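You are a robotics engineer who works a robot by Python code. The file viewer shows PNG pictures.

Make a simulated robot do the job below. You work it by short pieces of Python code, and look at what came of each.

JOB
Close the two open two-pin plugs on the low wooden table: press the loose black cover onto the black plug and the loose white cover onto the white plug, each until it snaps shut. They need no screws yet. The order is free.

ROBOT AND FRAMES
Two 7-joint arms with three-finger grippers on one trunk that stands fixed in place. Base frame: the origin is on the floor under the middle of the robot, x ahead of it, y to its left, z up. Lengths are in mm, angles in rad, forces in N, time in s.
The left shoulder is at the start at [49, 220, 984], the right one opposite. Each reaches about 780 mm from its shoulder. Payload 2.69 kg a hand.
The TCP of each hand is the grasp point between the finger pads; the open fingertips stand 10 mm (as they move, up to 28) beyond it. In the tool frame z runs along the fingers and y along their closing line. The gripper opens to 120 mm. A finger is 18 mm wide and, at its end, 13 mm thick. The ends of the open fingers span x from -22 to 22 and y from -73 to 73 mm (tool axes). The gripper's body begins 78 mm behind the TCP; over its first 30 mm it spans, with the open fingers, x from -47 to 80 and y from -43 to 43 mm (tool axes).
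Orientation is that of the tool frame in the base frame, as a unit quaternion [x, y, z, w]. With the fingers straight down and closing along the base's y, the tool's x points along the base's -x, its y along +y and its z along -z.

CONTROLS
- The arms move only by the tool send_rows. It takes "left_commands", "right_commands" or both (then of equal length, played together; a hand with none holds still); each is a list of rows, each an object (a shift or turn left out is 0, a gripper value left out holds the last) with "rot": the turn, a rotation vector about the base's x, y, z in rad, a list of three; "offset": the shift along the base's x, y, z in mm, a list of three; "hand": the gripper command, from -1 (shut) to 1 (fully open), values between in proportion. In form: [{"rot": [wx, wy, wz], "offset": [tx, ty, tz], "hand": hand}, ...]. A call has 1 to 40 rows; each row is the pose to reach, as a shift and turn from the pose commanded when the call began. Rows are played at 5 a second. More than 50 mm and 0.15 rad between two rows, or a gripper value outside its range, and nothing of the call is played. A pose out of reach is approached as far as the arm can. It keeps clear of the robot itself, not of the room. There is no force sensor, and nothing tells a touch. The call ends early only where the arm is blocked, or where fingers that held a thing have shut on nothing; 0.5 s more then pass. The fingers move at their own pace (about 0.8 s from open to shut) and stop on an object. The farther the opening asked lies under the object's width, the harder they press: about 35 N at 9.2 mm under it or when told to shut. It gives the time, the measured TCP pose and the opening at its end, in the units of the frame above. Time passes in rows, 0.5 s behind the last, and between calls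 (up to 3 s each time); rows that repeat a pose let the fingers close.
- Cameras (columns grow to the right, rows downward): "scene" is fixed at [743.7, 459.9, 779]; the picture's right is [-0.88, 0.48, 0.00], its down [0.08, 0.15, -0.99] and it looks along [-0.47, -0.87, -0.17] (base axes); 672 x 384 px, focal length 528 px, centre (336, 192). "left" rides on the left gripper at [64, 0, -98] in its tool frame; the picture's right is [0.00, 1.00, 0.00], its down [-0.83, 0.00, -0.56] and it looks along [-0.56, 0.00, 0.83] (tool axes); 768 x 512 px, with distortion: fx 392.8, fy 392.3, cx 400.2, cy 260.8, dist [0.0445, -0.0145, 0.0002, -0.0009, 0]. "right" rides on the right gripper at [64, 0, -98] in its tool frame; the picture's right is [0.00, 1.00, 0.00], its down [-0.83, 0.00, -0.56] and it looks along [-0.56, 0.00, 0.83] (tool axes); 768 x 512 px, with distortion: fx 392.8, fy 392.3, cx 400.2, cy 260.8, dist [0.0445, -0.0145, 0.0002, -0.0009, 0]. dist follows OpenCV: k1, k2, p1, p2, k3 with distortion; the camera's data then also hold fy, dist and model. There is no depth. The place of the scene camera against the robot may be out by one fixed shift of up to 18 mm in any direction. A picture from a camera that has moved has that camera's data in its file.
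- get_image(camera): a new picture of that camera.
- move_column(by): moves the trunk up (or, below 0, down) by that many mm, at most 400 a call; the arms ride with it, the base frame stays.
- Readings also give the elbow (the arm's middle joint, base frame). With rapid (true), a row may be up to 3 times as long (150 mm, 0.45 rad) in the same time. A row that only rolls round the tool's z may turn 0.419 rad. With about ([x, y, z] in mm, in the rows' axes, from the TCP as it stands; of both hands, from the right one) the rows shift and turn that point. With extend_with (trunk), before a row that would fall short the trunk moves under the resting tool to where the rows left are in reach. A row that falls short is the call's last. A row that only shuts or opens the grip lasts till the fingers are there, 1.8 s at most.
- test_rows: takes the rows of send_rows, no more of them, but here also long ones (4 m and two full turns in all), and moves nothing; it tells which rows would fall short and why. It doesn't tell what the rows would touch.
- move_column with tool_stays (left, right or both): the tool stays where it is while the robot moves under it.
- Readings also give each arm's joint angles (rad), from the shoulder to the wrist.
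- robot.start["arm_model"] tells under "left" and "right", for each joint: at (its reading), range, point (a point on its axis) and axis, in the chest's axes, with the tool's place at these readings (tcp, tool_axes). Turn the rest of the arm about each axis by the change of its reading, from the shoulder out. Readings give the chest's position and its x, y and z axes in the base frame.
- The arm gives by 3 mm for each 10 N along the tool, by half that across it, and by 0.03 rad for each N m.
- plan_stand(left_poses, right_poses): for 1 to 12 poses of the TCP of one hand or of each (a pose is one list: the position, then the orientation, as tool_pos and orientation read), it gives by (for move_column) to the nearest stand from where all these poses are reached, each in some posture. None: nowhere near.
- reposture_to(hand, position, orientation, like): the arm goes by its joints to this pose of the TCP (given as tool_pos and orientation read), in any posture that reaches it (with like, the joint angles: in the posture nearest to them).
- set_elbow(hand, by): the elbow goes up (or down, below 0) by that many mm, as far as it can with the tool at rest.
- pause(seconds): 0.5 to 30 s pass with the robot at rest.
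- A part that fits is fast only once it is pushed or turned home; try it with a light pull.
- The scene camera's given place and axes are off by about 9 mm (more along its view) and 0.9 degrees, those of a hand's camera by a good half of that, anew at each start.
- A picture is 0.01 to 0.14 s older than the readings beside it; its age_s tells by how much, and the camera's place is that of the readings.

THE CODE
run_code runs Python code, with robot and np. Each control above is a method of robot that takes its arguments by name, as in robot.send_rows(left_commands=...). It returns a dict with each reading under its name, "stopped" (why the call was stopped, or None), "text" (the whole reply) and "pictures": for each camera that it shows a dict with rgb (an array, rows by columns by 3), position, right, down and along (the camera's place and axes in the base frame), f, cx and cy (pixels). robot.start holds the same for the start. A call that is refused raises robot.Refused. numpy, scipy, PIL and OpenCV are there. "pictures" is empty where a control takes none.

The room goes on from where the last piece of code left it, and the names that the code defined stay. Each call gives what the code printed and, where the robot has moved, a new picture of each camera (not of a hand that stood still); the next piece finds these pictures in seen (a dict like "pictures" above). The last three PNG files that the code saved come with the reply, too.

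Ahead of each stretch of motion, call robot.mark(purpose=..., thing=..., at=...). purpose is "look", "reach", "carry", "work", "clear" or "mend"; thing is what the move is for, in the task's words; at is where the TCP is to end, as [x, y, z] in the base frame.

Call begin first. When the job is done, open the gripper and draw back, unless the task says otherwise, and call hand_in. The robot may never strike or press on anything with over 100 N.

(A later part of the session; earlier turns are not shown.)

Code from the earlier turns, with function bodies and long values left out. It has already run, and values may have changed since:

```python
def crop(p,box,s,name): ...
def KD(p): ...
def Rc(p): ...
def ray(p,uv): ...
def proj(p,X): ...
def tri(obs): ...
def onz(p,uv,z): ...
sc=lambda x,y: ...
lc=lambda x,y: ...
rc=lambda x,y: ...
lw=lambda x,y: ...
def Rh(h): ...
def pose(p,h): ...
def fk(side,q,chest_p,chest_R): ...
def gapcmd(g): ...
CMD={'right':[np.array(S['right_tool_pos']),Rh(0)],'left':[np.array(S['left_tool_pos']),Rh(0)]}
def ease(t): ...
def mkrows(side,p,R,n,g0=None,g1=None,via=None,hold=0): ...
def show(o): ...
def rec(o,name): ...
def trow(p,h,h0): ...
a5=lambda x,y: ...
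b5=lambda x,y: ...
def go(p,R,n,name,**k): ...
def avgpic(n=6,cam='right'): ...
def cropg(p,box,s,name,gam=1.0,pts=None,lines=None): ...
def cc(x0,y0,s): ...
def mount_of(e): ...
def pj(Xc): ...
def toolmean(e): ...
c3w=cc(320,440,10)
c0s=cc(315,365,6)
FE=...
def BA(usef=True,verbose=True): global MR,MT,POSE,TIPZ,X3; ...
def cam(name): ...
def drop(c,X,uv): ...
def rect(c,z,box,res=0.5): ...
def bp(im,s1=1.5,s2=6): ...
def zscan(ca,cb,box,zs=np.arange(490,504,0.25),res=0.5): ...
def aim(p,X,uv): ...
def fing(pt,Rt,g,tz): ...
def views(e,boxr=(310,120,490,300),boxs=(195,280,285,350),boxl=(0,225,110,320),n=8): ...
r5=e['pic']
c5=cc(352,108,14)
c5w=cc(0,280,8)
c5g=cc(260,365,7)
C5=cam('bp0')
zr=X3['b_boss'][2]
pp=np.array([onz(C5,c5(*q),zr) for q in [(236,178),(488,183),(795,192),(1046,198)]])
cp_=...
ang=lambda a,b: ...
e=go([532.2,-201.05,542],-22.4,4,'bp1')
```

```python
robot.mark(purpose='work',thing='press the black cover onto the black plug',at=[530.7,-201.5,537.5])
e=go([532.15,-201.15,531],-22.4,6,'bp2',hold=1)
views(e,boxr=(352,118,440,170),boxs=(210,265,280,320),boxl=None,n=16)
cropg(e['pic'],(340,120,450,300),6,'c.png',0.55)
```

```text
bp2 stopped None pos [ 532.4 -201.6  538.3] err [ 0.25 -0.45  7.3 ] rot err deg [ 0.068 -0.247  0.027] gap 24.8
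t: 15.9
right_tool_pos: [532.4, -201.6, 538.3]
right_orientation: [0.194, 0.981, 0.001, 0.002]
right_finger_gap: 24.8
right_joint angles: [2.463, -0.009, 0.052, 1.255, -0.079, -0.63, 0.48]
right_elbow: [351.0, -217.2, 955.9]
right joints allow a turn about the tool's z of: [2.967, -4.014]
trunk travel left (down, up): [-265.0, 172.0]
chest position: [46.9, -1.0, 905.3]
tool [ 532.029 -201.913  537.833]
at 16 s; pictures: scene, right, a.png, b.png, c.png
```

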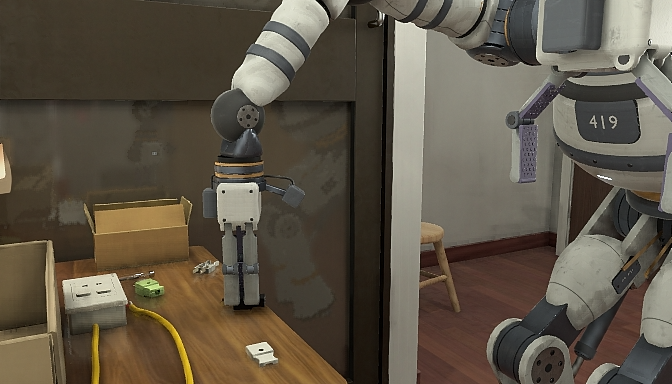

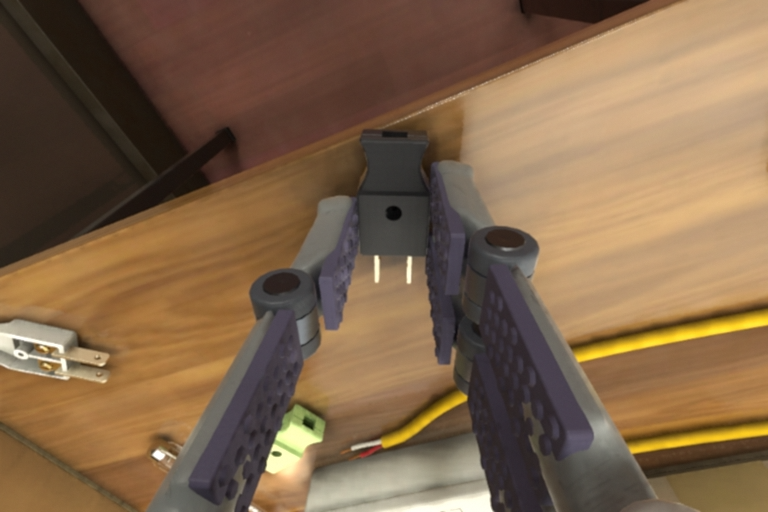

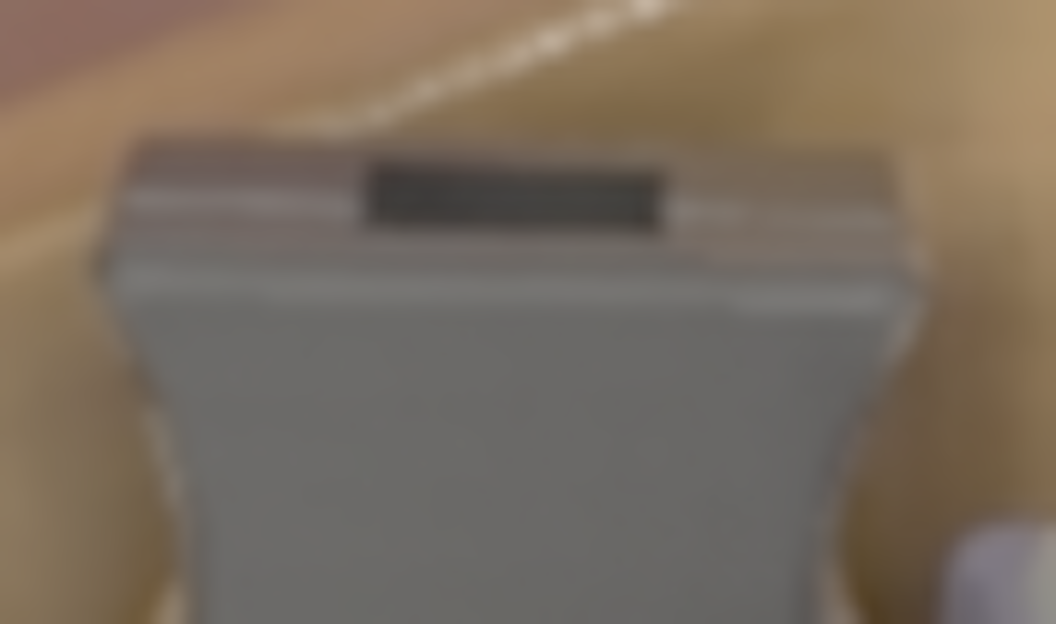

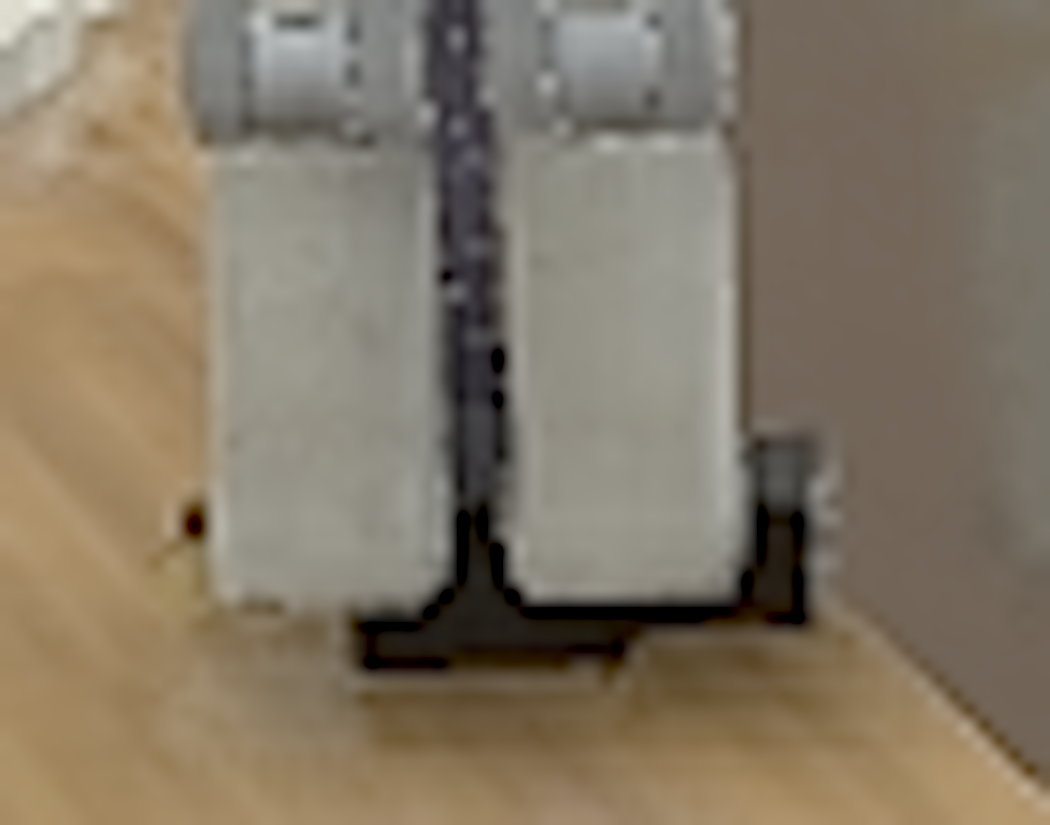

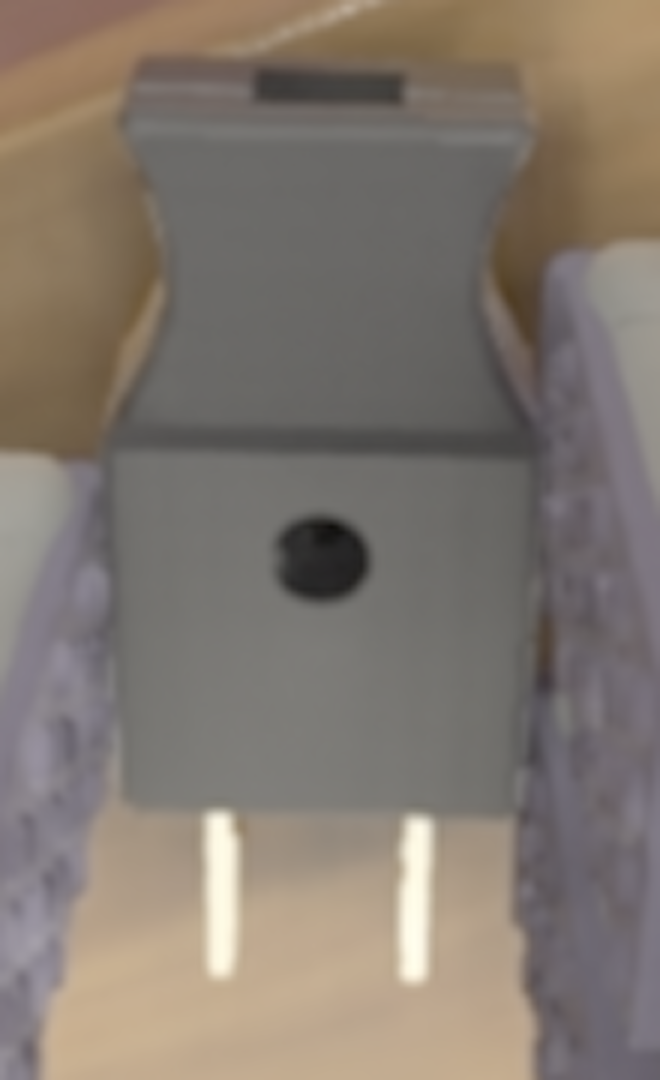

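```python
robot.mark(purpose='work',thing='check the black cover with a light pull',at=[531.3,-201.6,543.5])
e=go([532.5,-201.2,543.5],-22.4,4,'bp3')
views(e,boxr=(352,118,440,170),boxs=(210,265,280,320),boxl=None,n=16)
cropg(e['pic'],(340,120,450,300),6,'c.png',0.55)
```

```text
bp3 stopped None pos [ 531.7 -201.2  544.3] err [-0.8  0.   0.8] rot err deg [ 0.068 -0.247  0.027] gap 24.8
t: 17.0
right_tool_pos: [531.7, -201.2, 544.3]
right_orientation: [0.194, 0.981, 0.001, 0.002]
right_finger_gap: 24.8
right_joint angles: [2.484, -0.01, 0.054, 1.278, -0.079, -0.628, 0.48]
right_elbow: [348.5, -216.3, 962.2]
right joints allow a turn about the tool's z of: [2.793, -4.014]
trunk travel left (down, up): [-265.0, 172.0]
chest position: [49.8, 0.1, 905.6]
tool [ 530.838 -201.781  543.479]
at 17 s; pictures: scene, right, a.png, b.png, c.png
```

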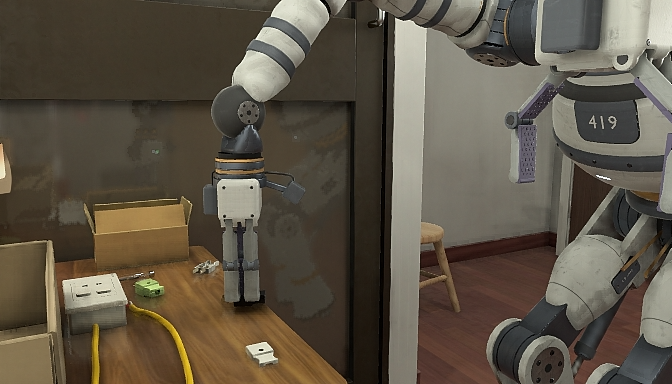

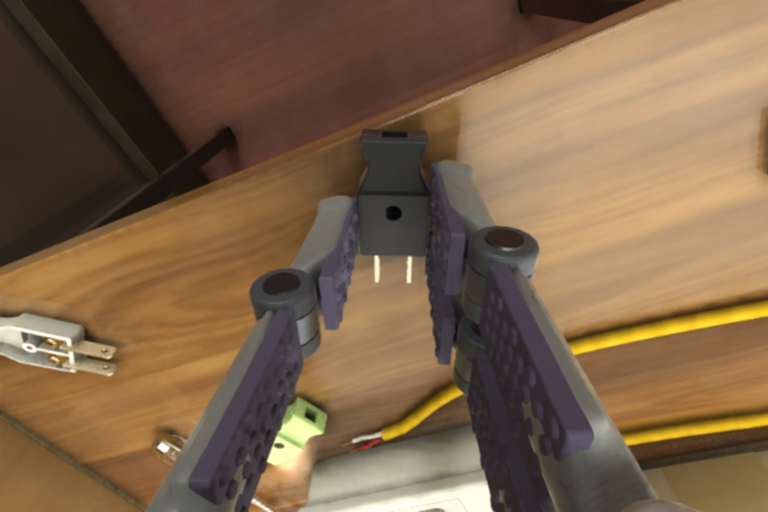

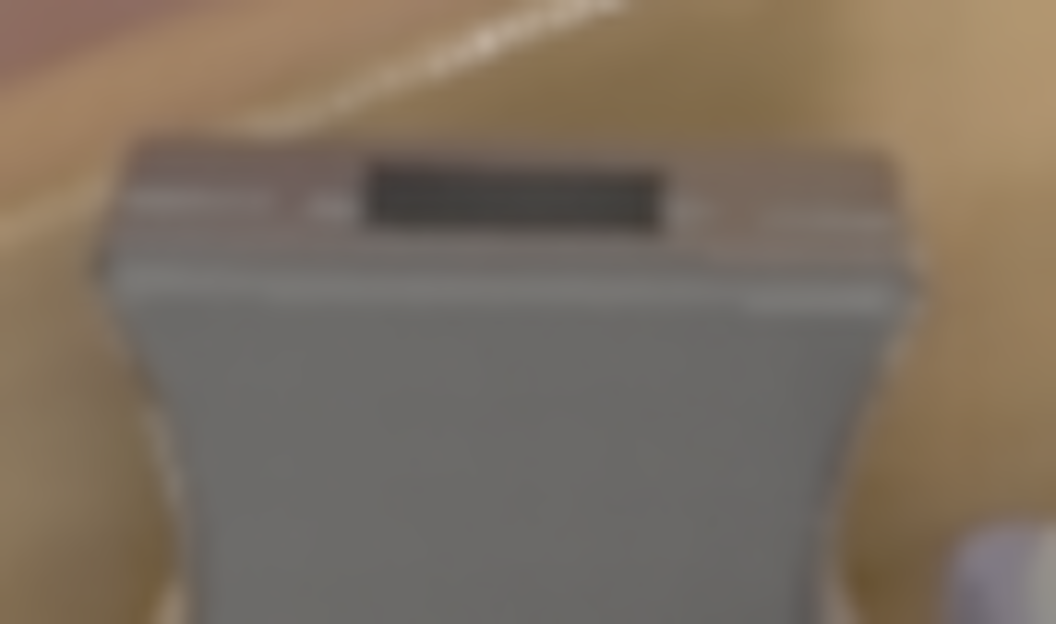

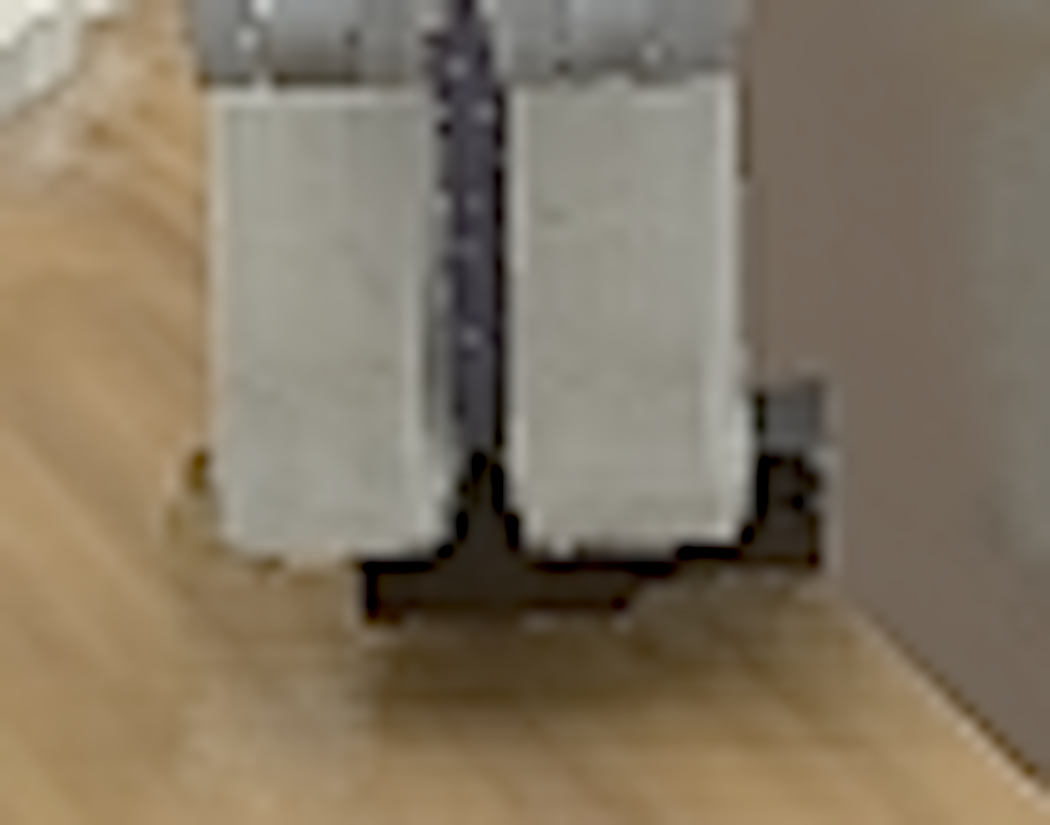

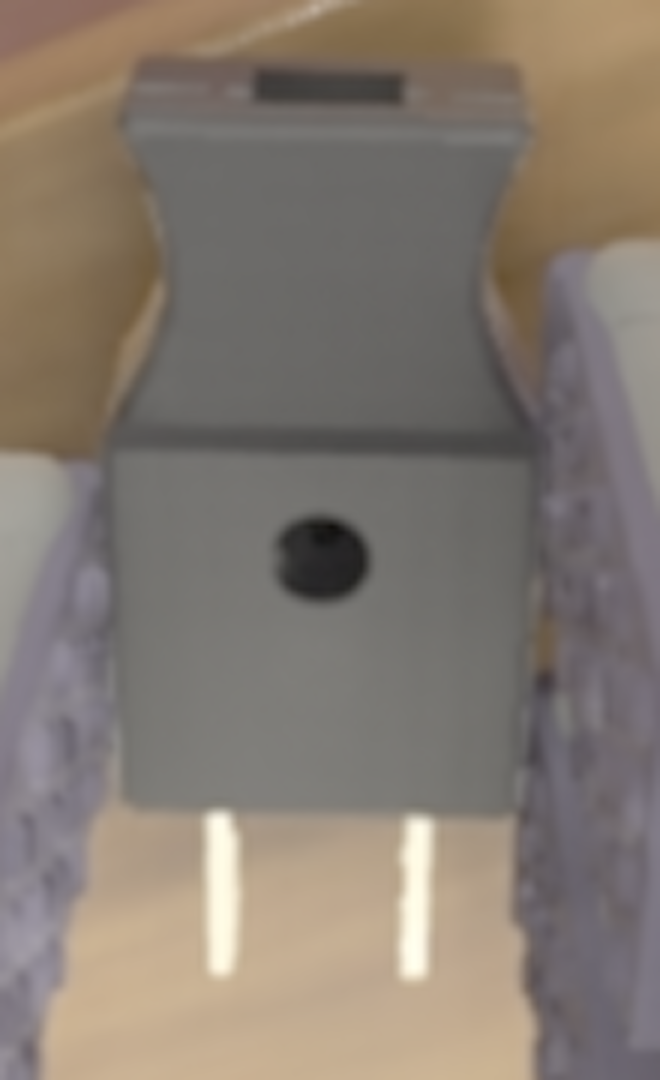

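```python
robot.mark(purpose='carry',thing='set the closed black plug down',at=[532.5,-201.6,537.7])
e=go([533.8,-201.2,537.6],-22.4,3,'bp4')
def release(p,R,n,name,g,via=None):
    if np.isscalar(R): R=Rh(R)
    rows=[{'hand':gapcmd(g)}]+mkrows('right',p,R,n,g1=g,via=via)
    o=robot.send_rows(right_commands=rows); CMD['right']=[np.array(p,float),R]
    e=rec(o,name); print(o['stopped'],e['pos'],e['gap']); return e
robot.mark(purpose='clear',thing='the closed black plug',at=[534,-195,572])
e=release([535.5,-195,572],-25,4,'bp5',42,via=[[533.8,-201.2,565]])
views(e,boxr=(330,90,470,250),boxs=(210,265,280,320),boxl=None,n=8)
```

```text
bp4 stopped None pos [ 532.2 -200.2  537.6] err [-1.6  1.   0. ] rot err deg [ 0.046 -0.359  0.027] gap 24.8
t: 17.8
right_tool_pos: [532.2, -200.2, 537.6]
right_orientation: [0.194, 0.981, 0.001, 0.003]
right_finger_gap: 24.8
right_joint angles: [2.464, -0.009, 0.052, 1.257, -0.079, -0.63, 0.478]
right_elbow: [352.1, -216.8, 957.9]
right joints allow a turn about the tool's z of: [2.967, -4.014]
trunk travel left (down, up): [-265.0, 172.0]
chest position: [49.7, 0.1, 905.6]
None [ 533.9 -195.3  572.3] 42.2
tool [ 533.777 -195.13   572.177]
at 20 s; pictures: scene, right, a.png, b.png
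```

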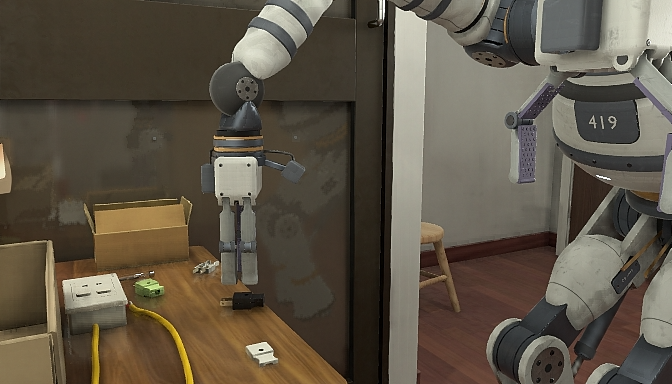

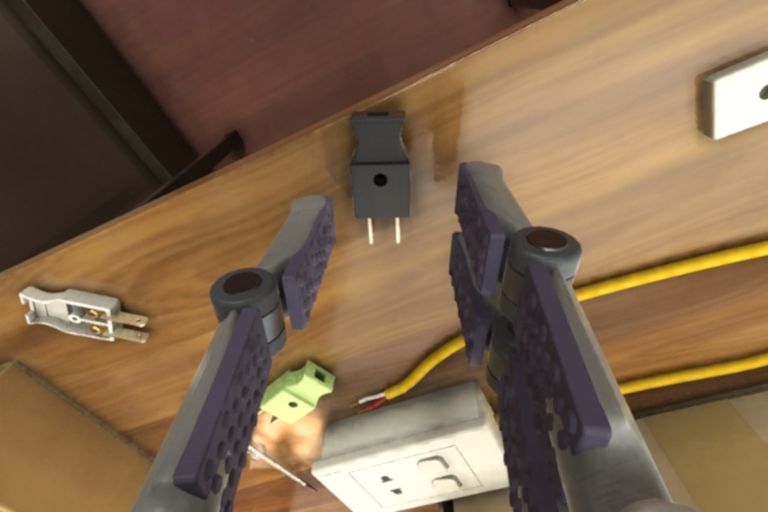

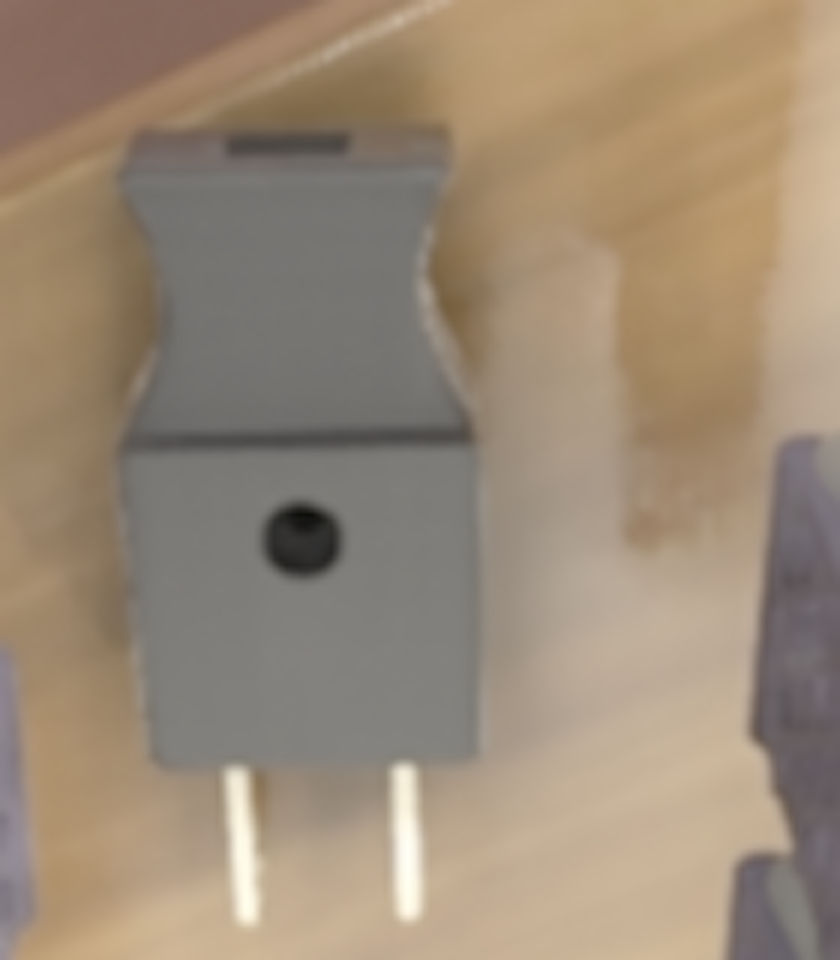

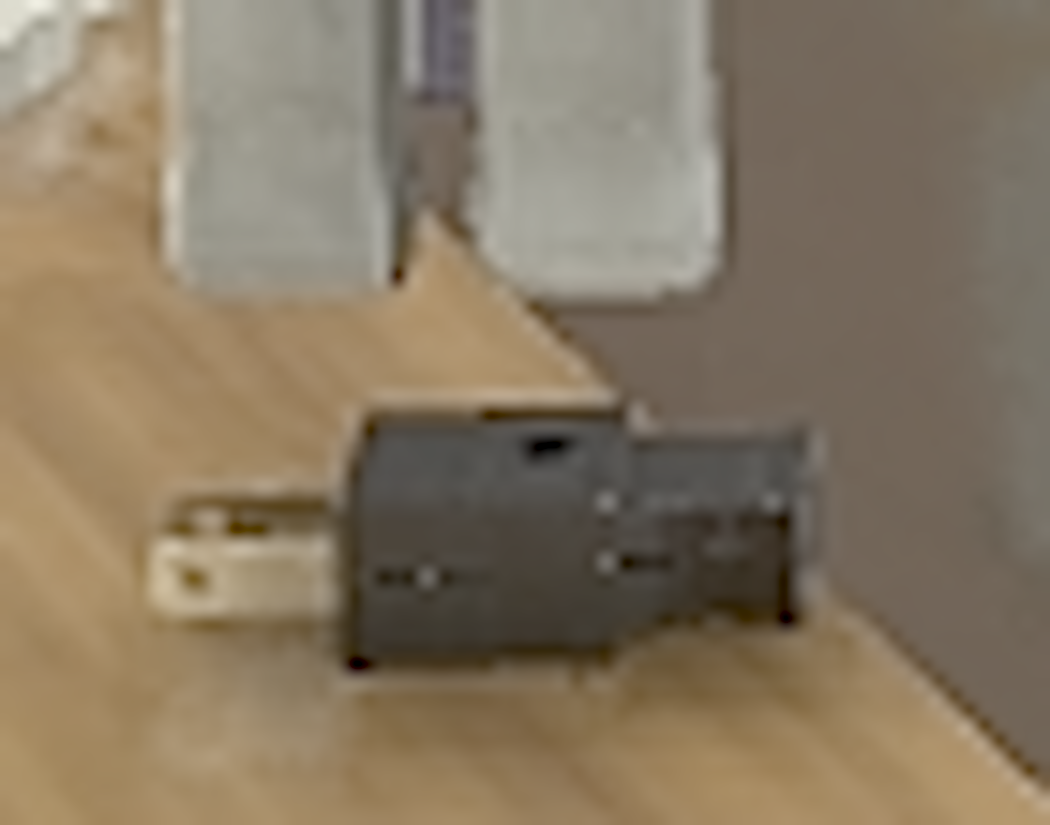

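```python
r6=e['pic'];C6=cam('bp5')
cropg(r6,(688,40,768,150),9,'a.png',0.9)
for q in [(714,80),(714,139),(765.5,92)]: print(onz(C6,q,504.4))
lp,_=avgpic(8,'left'); cropg(lp,(60,235,160,310),10,'b.png',0.8)
rows=mkrows('right',[561.4,-57.9,530],Rh(-90),14,g1=38,via=[[548,-130,580],[561.4,-57.9,580],[561.4,-57.9,565]])
print(robot.test_rows(right_commands=rows)['text'])
print(np.array([x['offset'] for x in rows])+CMD['right'][0])
```

```text
[547.98  -70.466 504.4  ]
[572.065 -70.495 504.4  ]
[560.581 -53.122 504.4  ]
every row is in reach
[[ 536.23  -191.202  572.456]
 [ 538.277 -180.519  573.621]
 [ 541.39  -164.198  575.064]
 [ 545.222 -144.015  576.242]
 [ 549.319 -122.335  576.57 ]
 [ 553.193 -101.753  575.5  ]
 [ 556.431  -84.494  572.625]
 [ 558.797  -71.853  567.78 ]
 [ 560.272  -63.954  561.127]
 [ 561.025  -59.913  553.198]
 [ 561.317  -58.345  544.891]
 [ 561.391  -57.948  537.39 ]
 [ 561.4    -57.901  532.015]
 [ 561.4    -57.9    530.   ]]
at 20 s; pictures: scene, a.png, b.png
```

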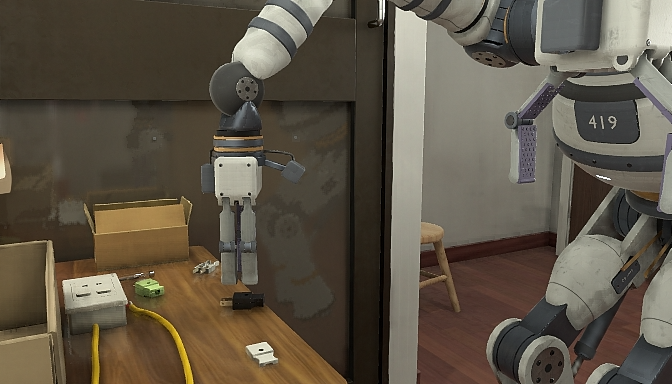

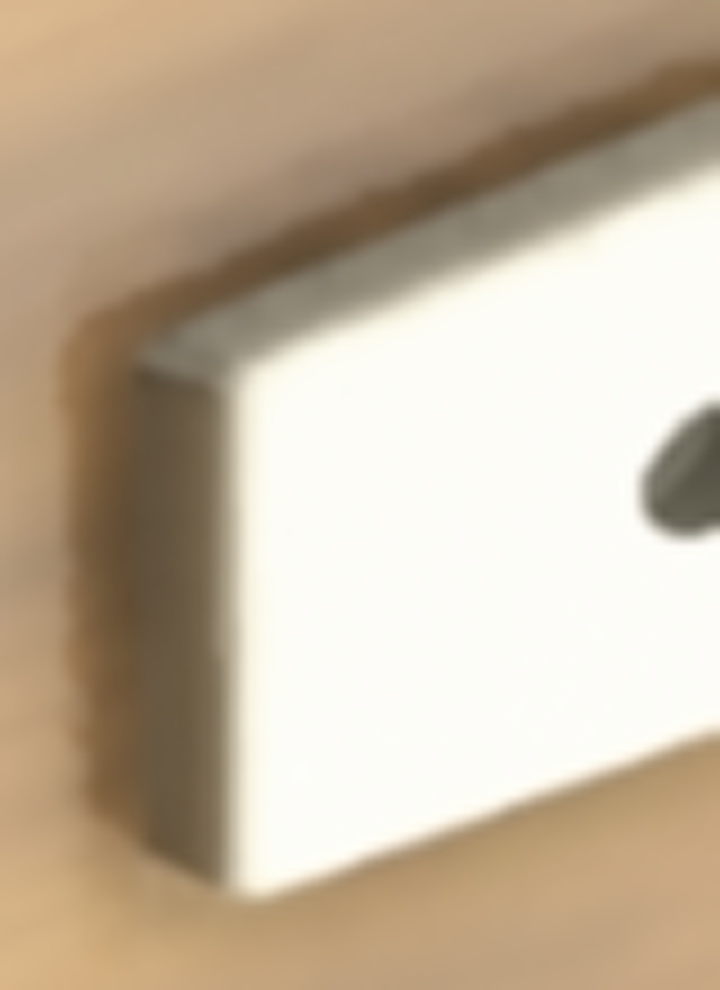

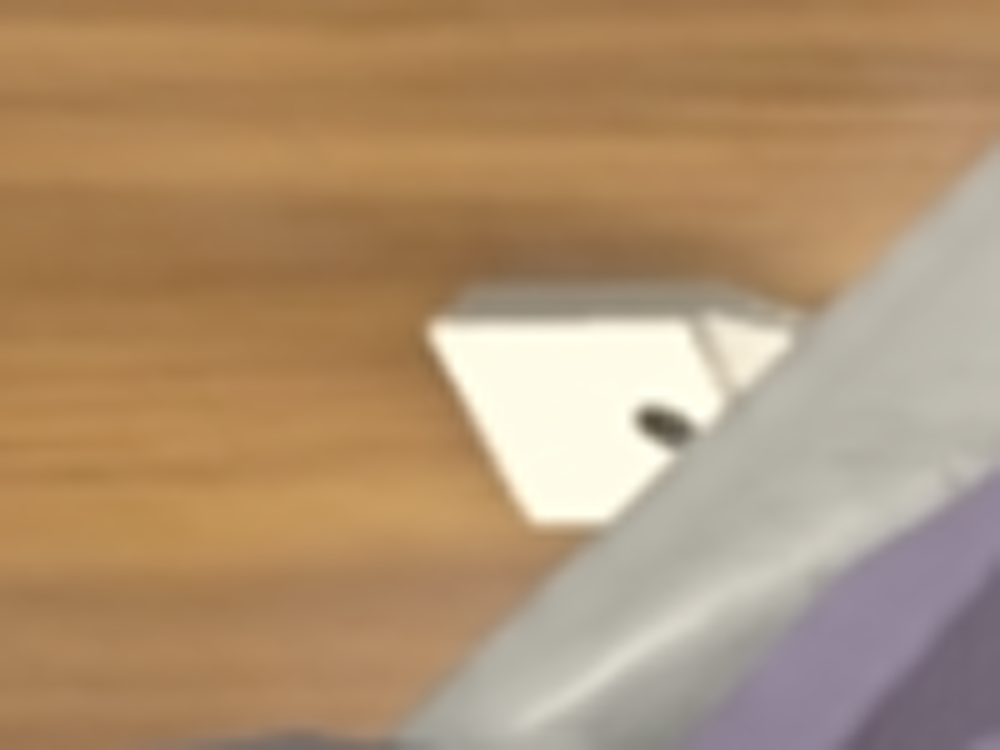

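```python
robot.mark(purpose='reach',thing='the loose white cover',at=[560.2,-57,531])
e=go([561.4,-56.8,531],-90,14,'wg0',g1=38,via=[[548,-130,580],[561.4,-56.8,580],[561.4,-56.8,565]])
views(e,boxr=(310,130,490,300),boxs=(220,305,310,375),boxl=(60,235,160,310),n=8)
cropg(e['pic'],(310,130,490,300),6,'a.png',1.3)
```

```text
wg0 stopped None pos [558.9 -56.2 530.6] err [-2.5  0.6 -0.4] rot err deg [-0.243  0.081 -0.162] gap 37.9
t: 22.8
right_tool_pos: [558.9, -56.2, 530.6]
right_orientation: [0.708, 0.706, -0.002, 0.001]
right_finger_gap: 37.9
right_joint angles: [2.251, -0.319, 0.028, 0.77, 0.002, -0.901, 1.892]
right_elbow: [343.5, -127.1, 896.5]
right joints allow a turn about the tool's z of: [0.698, -5.236]
trunk travel left (down, up): [-265.0, 172.0]
chest position: [49.9, 0.1, 905.8]
tool [559.667 -56.813 529.789]
at 23 s; pictures: scene, right, b.png, c.png, a.png
```

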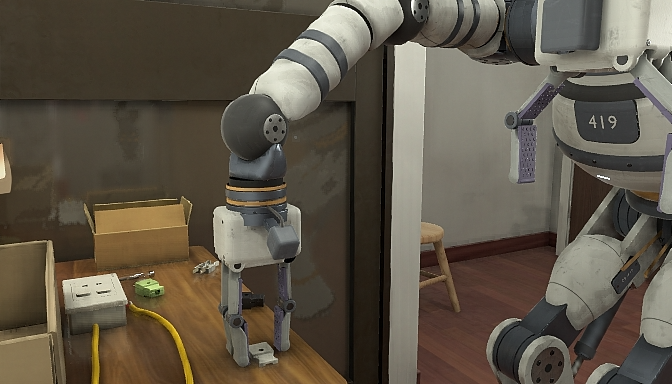

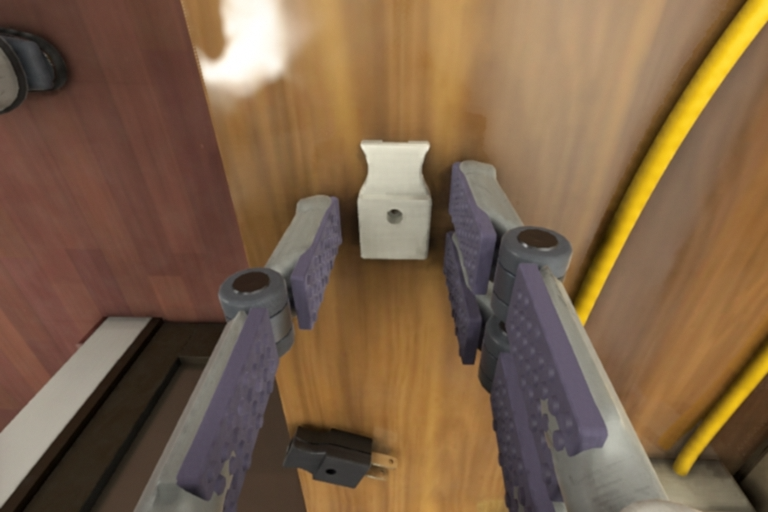

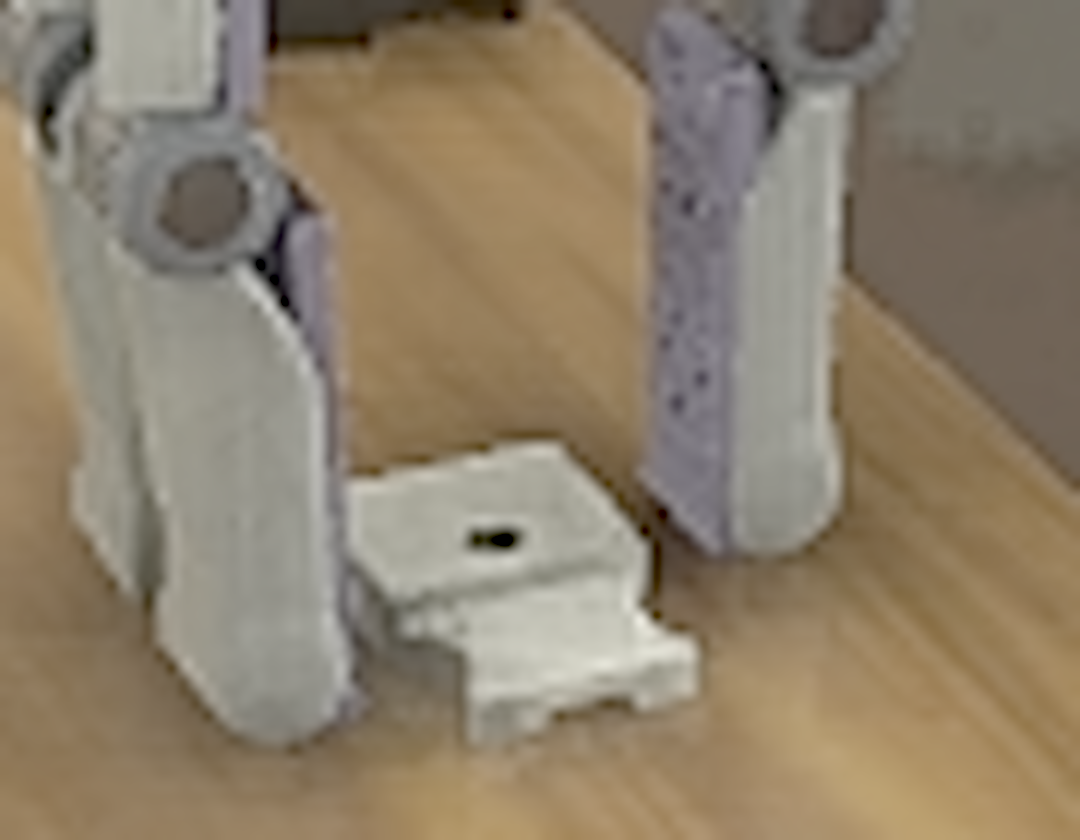

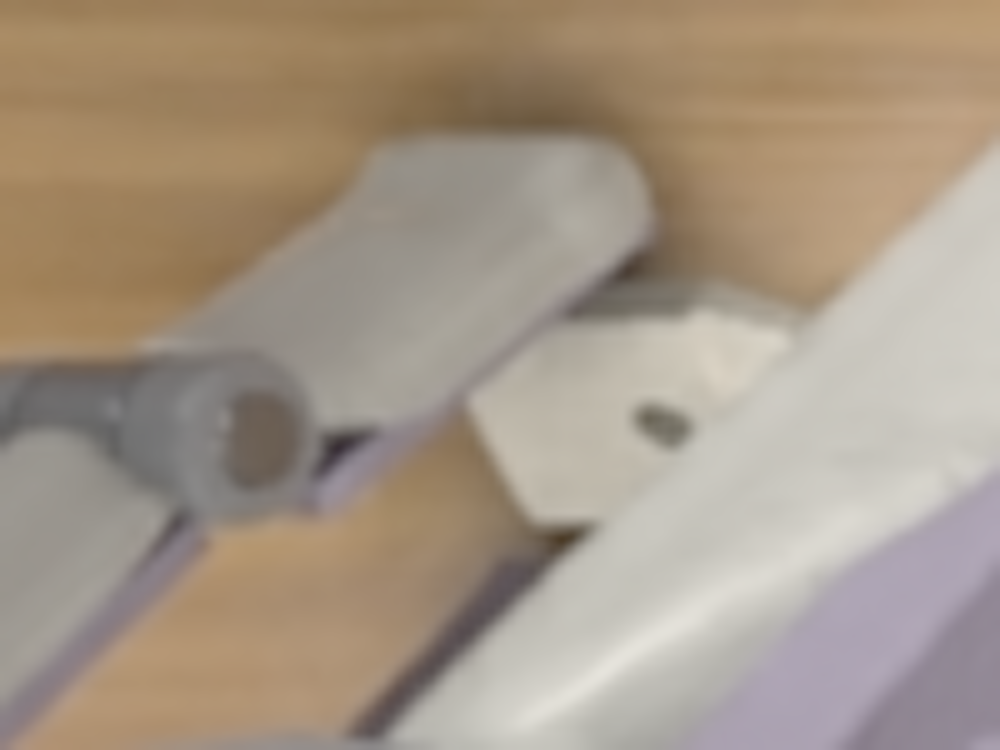

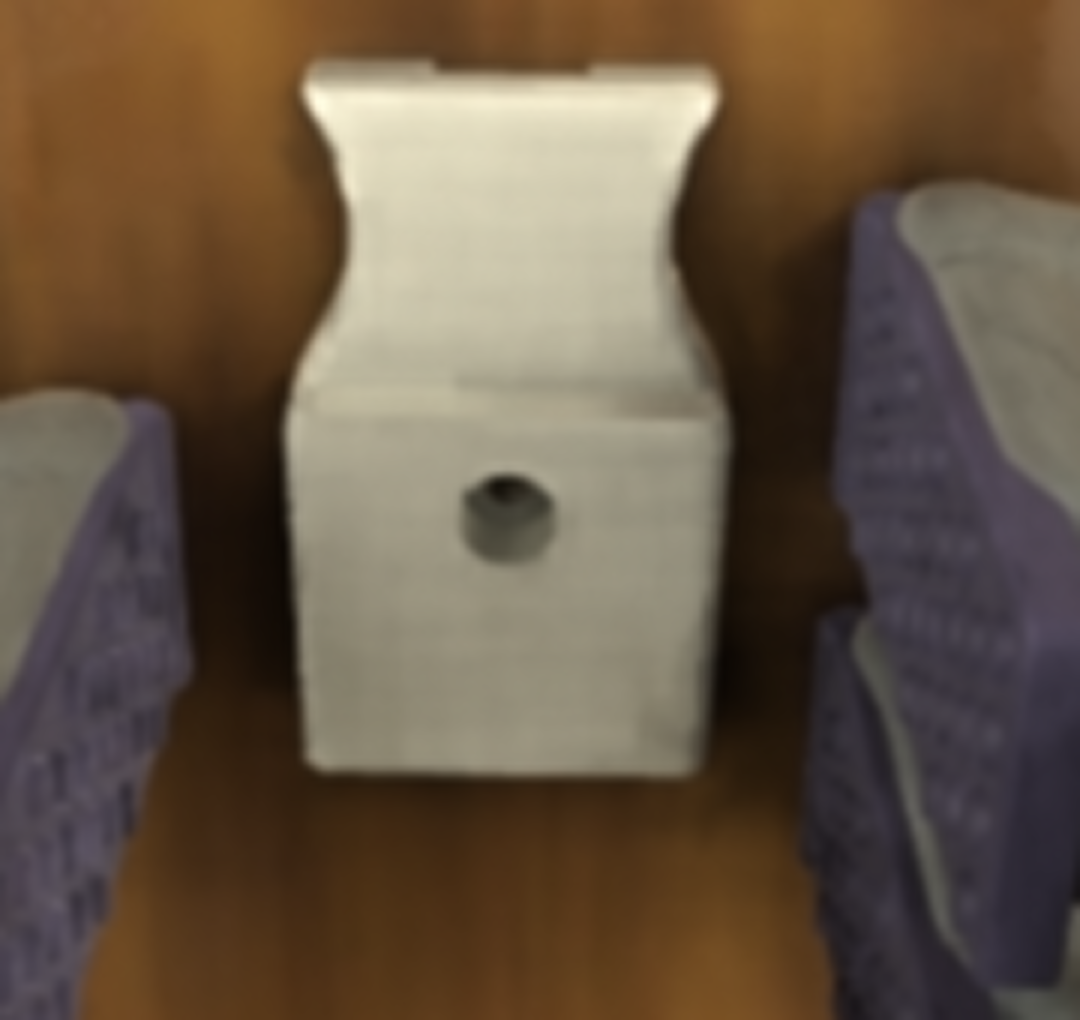

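```python
cropg(e['pic'],(275,415,405,500),8,'d.png',0.5)
robot.mark(purpose='reach',thing='the loose white cover',at=[560,-57.7,528.8])
e=go([561.7,-57.7,529.7],-89.5,2,'wg1',g1=14,hold=3)
views(e,boxr=None,boxs=(220,305,310,375),boxl=None,n=8)
cropg(e['pic'],(310,120,490,300),6,'a.png',1.2)
VIA=[[561.7,-57.7,600],[555,-120,585],[540,-340,580]]
rows=mkrows('right',[539.2,-381.0,556],Rh(50.3),25,via=VIA)
print(robot.test_rows(right_commands=rows)['text'])
print(np.array([x['offset'] for x in rows])+CMD['right'][0])
```

```text
wg1 stopped None pos [560.4 -58.8 529. ] err [-1.3 -1.1 -0.7] rot err deg [-0.162 -0.001 -0.014] gap 24.8
t: 23.8
right_tool_pos: [560.4, -58.8, 529.0]
right_orientation: [0.704, 0.71, -0.001, 0.001]
right_finger_gap: 24.8
right_joint angles: [2.248, -0.318, 0.028, 0.77, 0.0, -0.899, 1.881]
right_elbow: [344.1, -125.1, 894.2]
right joints allow a turn about the tool's z of: [0.698, -5.236]
trunk travel left (down, up): [-265.0, 172.0]
chest position: [49.8, 0.1, 905.9]
tool [560.274 -58.472 528.895]
every row is in reach
[[ 561.699  -57.708  531.003]
 [ 561.687  -57.826  534.644]
 [ 561.636  -58.313  540.091]
 [ 561.509  -59.573  546.704]
 [ 561.261  -62.122  553.823]
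 [ 560.844  -66.551  560.844]
 [ 560.216  -73.472  567.266]
 [ 559.344  -83.442  572.722]
 [ 558.209  -96.889  576.992]
 [ 556.81  -114.025  579.986]
 [ 555.17  -134.79   581.727]
 [ 553.331 -158.813  582.319]
 [ 551.357 -185.41   581.916]
 [ 549.327 -213.624  580.691]
 [ 547.328 -242.305  578.818]
 [ 545.446 -270.219  576.458]
 [ 543.761 -296.178  573.755]
 [ 542.332 -319.175  570.838]
 [ 541.195 -338.494  567.832]
 [ 540.356 -353.792  564.867]
 [ 539.792 -365.118  562.084]
 [ 539.456 -372.869  559.642]
 [ 539.286 -377.672  557.708]
 [ 539.217 -380.21   556.446]
 [ 539.2   -381.     556.   ]]
at 24 s; pictures: scene, right, d.png, b.png, a.png
```

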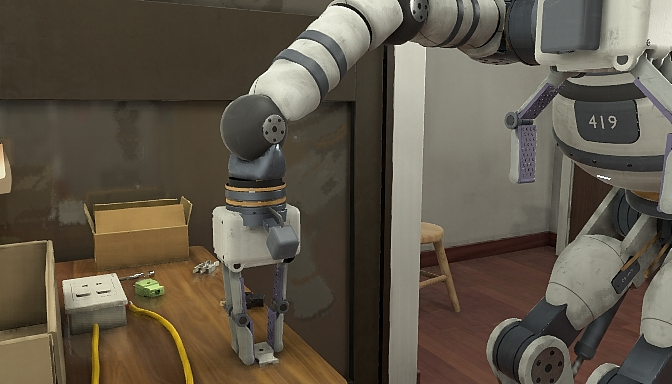

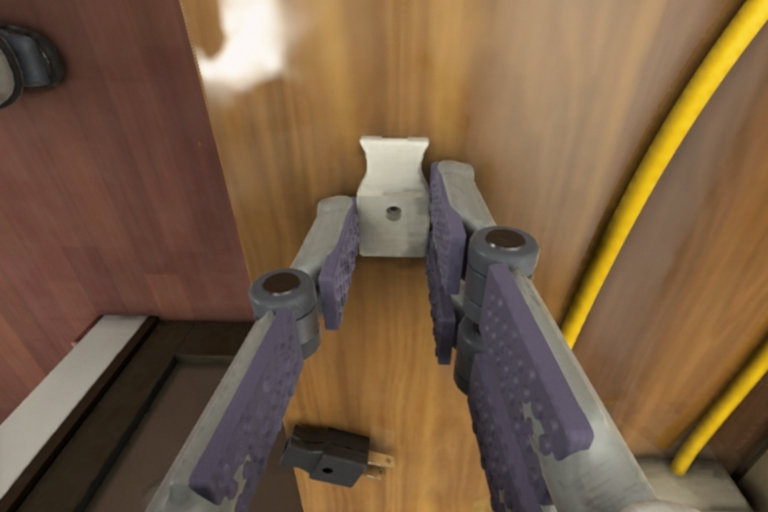

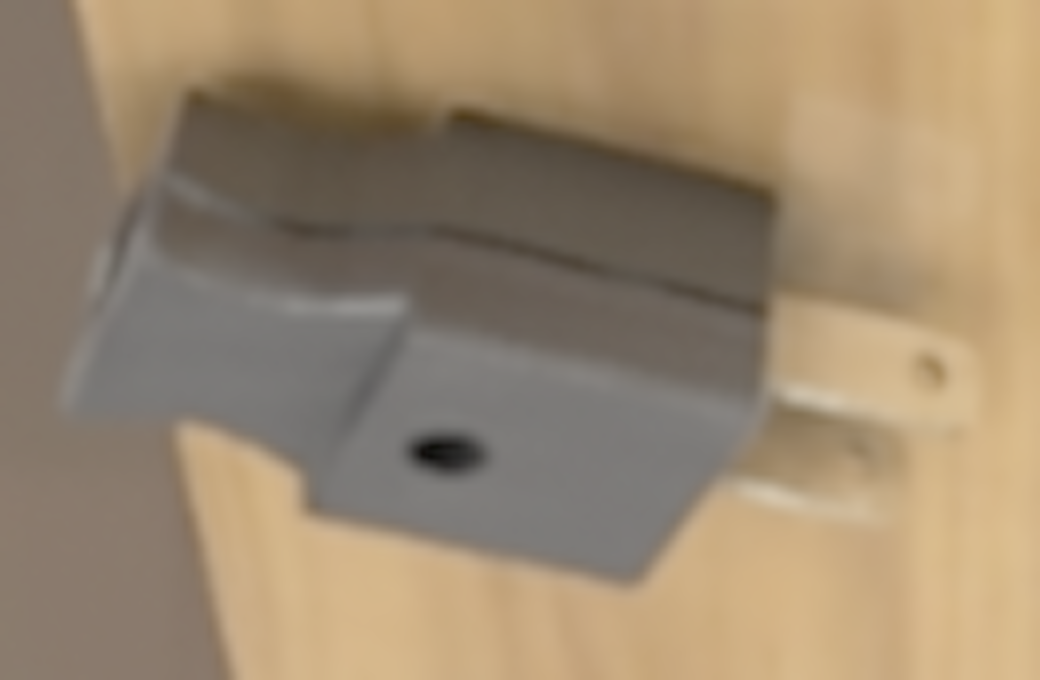

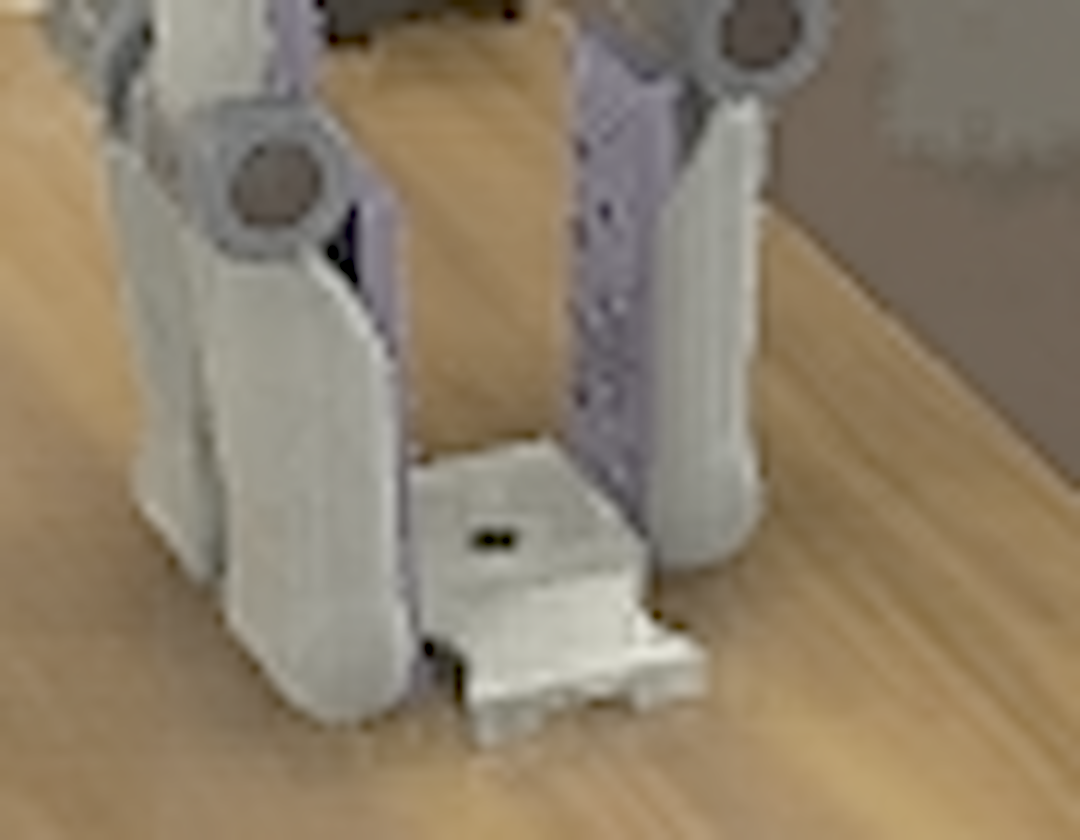

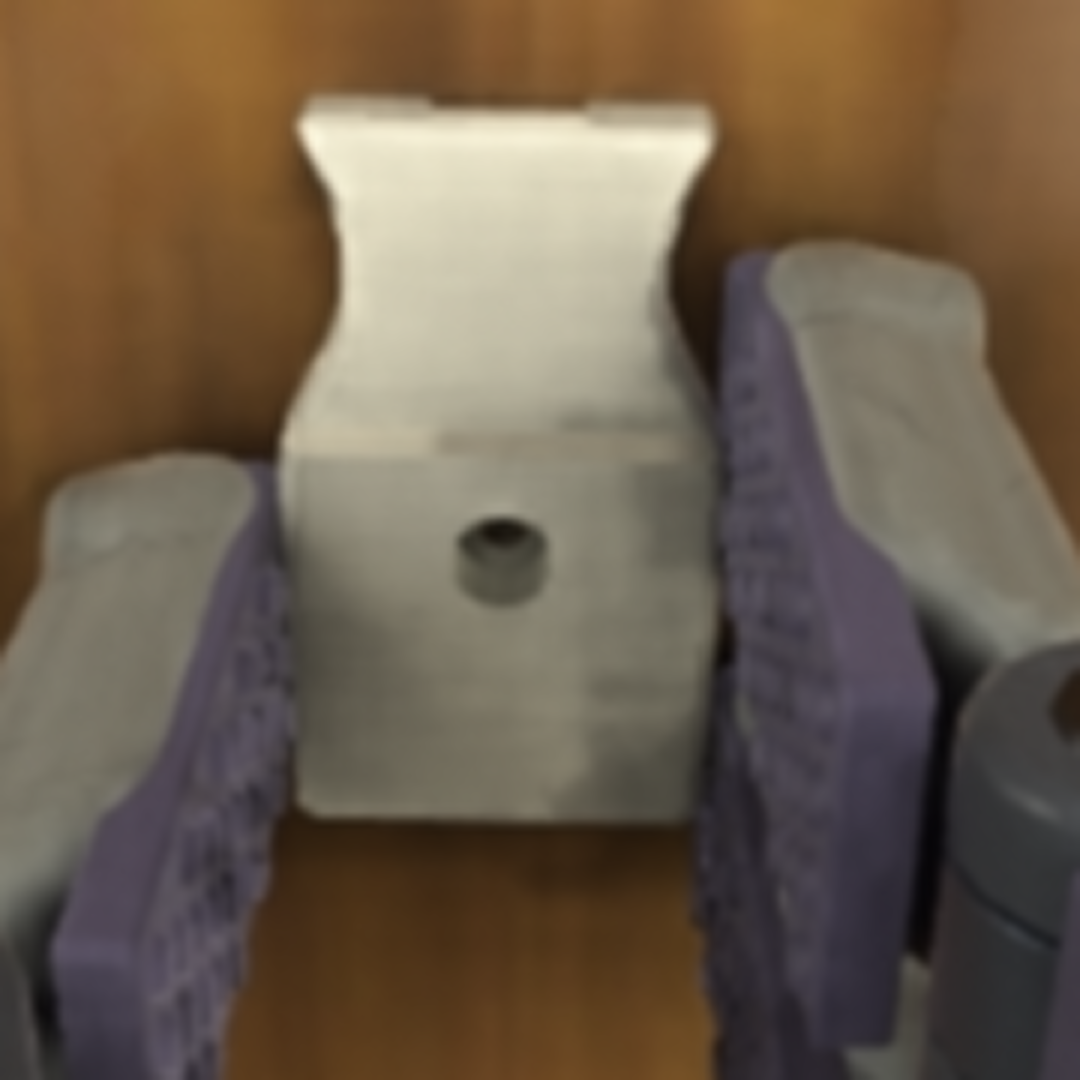

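```python
robot.mark(purpose='carry',thing='the white cover to the white plug',at=[538.7,-380.7,556])
e=go([540.0,-380.7,556],50.1,25,'wp0',via=VIA)
views(e,boxr=None,boxs=(150,130,290,290),boxl=None,n=16)
cropg(e['pic'],(352,108,440,160),14,'a.png',1.3)
cropg(e['pic'],(340,105,450,285),6,'c.png',1.1)
```

```text
wp0 stopped None pos [ 539.1 -381.6  555.9] err [-0.9 -0.9 -0.1] rot err deg [0.    0.    0.058] gap 24.8
t: 29.1
right_tool_pos: [539.1, -381.6, 555.9]
right_orientation: [-0.424, 0.906, 0.0, 0.0]
right_finger_gap: 24.8
right_joint angles: [2.377, 0.574, 0.417, 1.04, -0.709, -0.895, -0.853]
right_elbow: [316.2, -368.0, 929.0]
right joints allow a turn about the tool's z of: [4.538, -2.269]
trunk travel left (down, up): [-265.0, 172.0]
chest position: [49.7, 0.1, 906.0]
tool [ 539.382 -381.99   555.631]
at 29 s; pictures: scene, right, b.png, a.png, c.png
```

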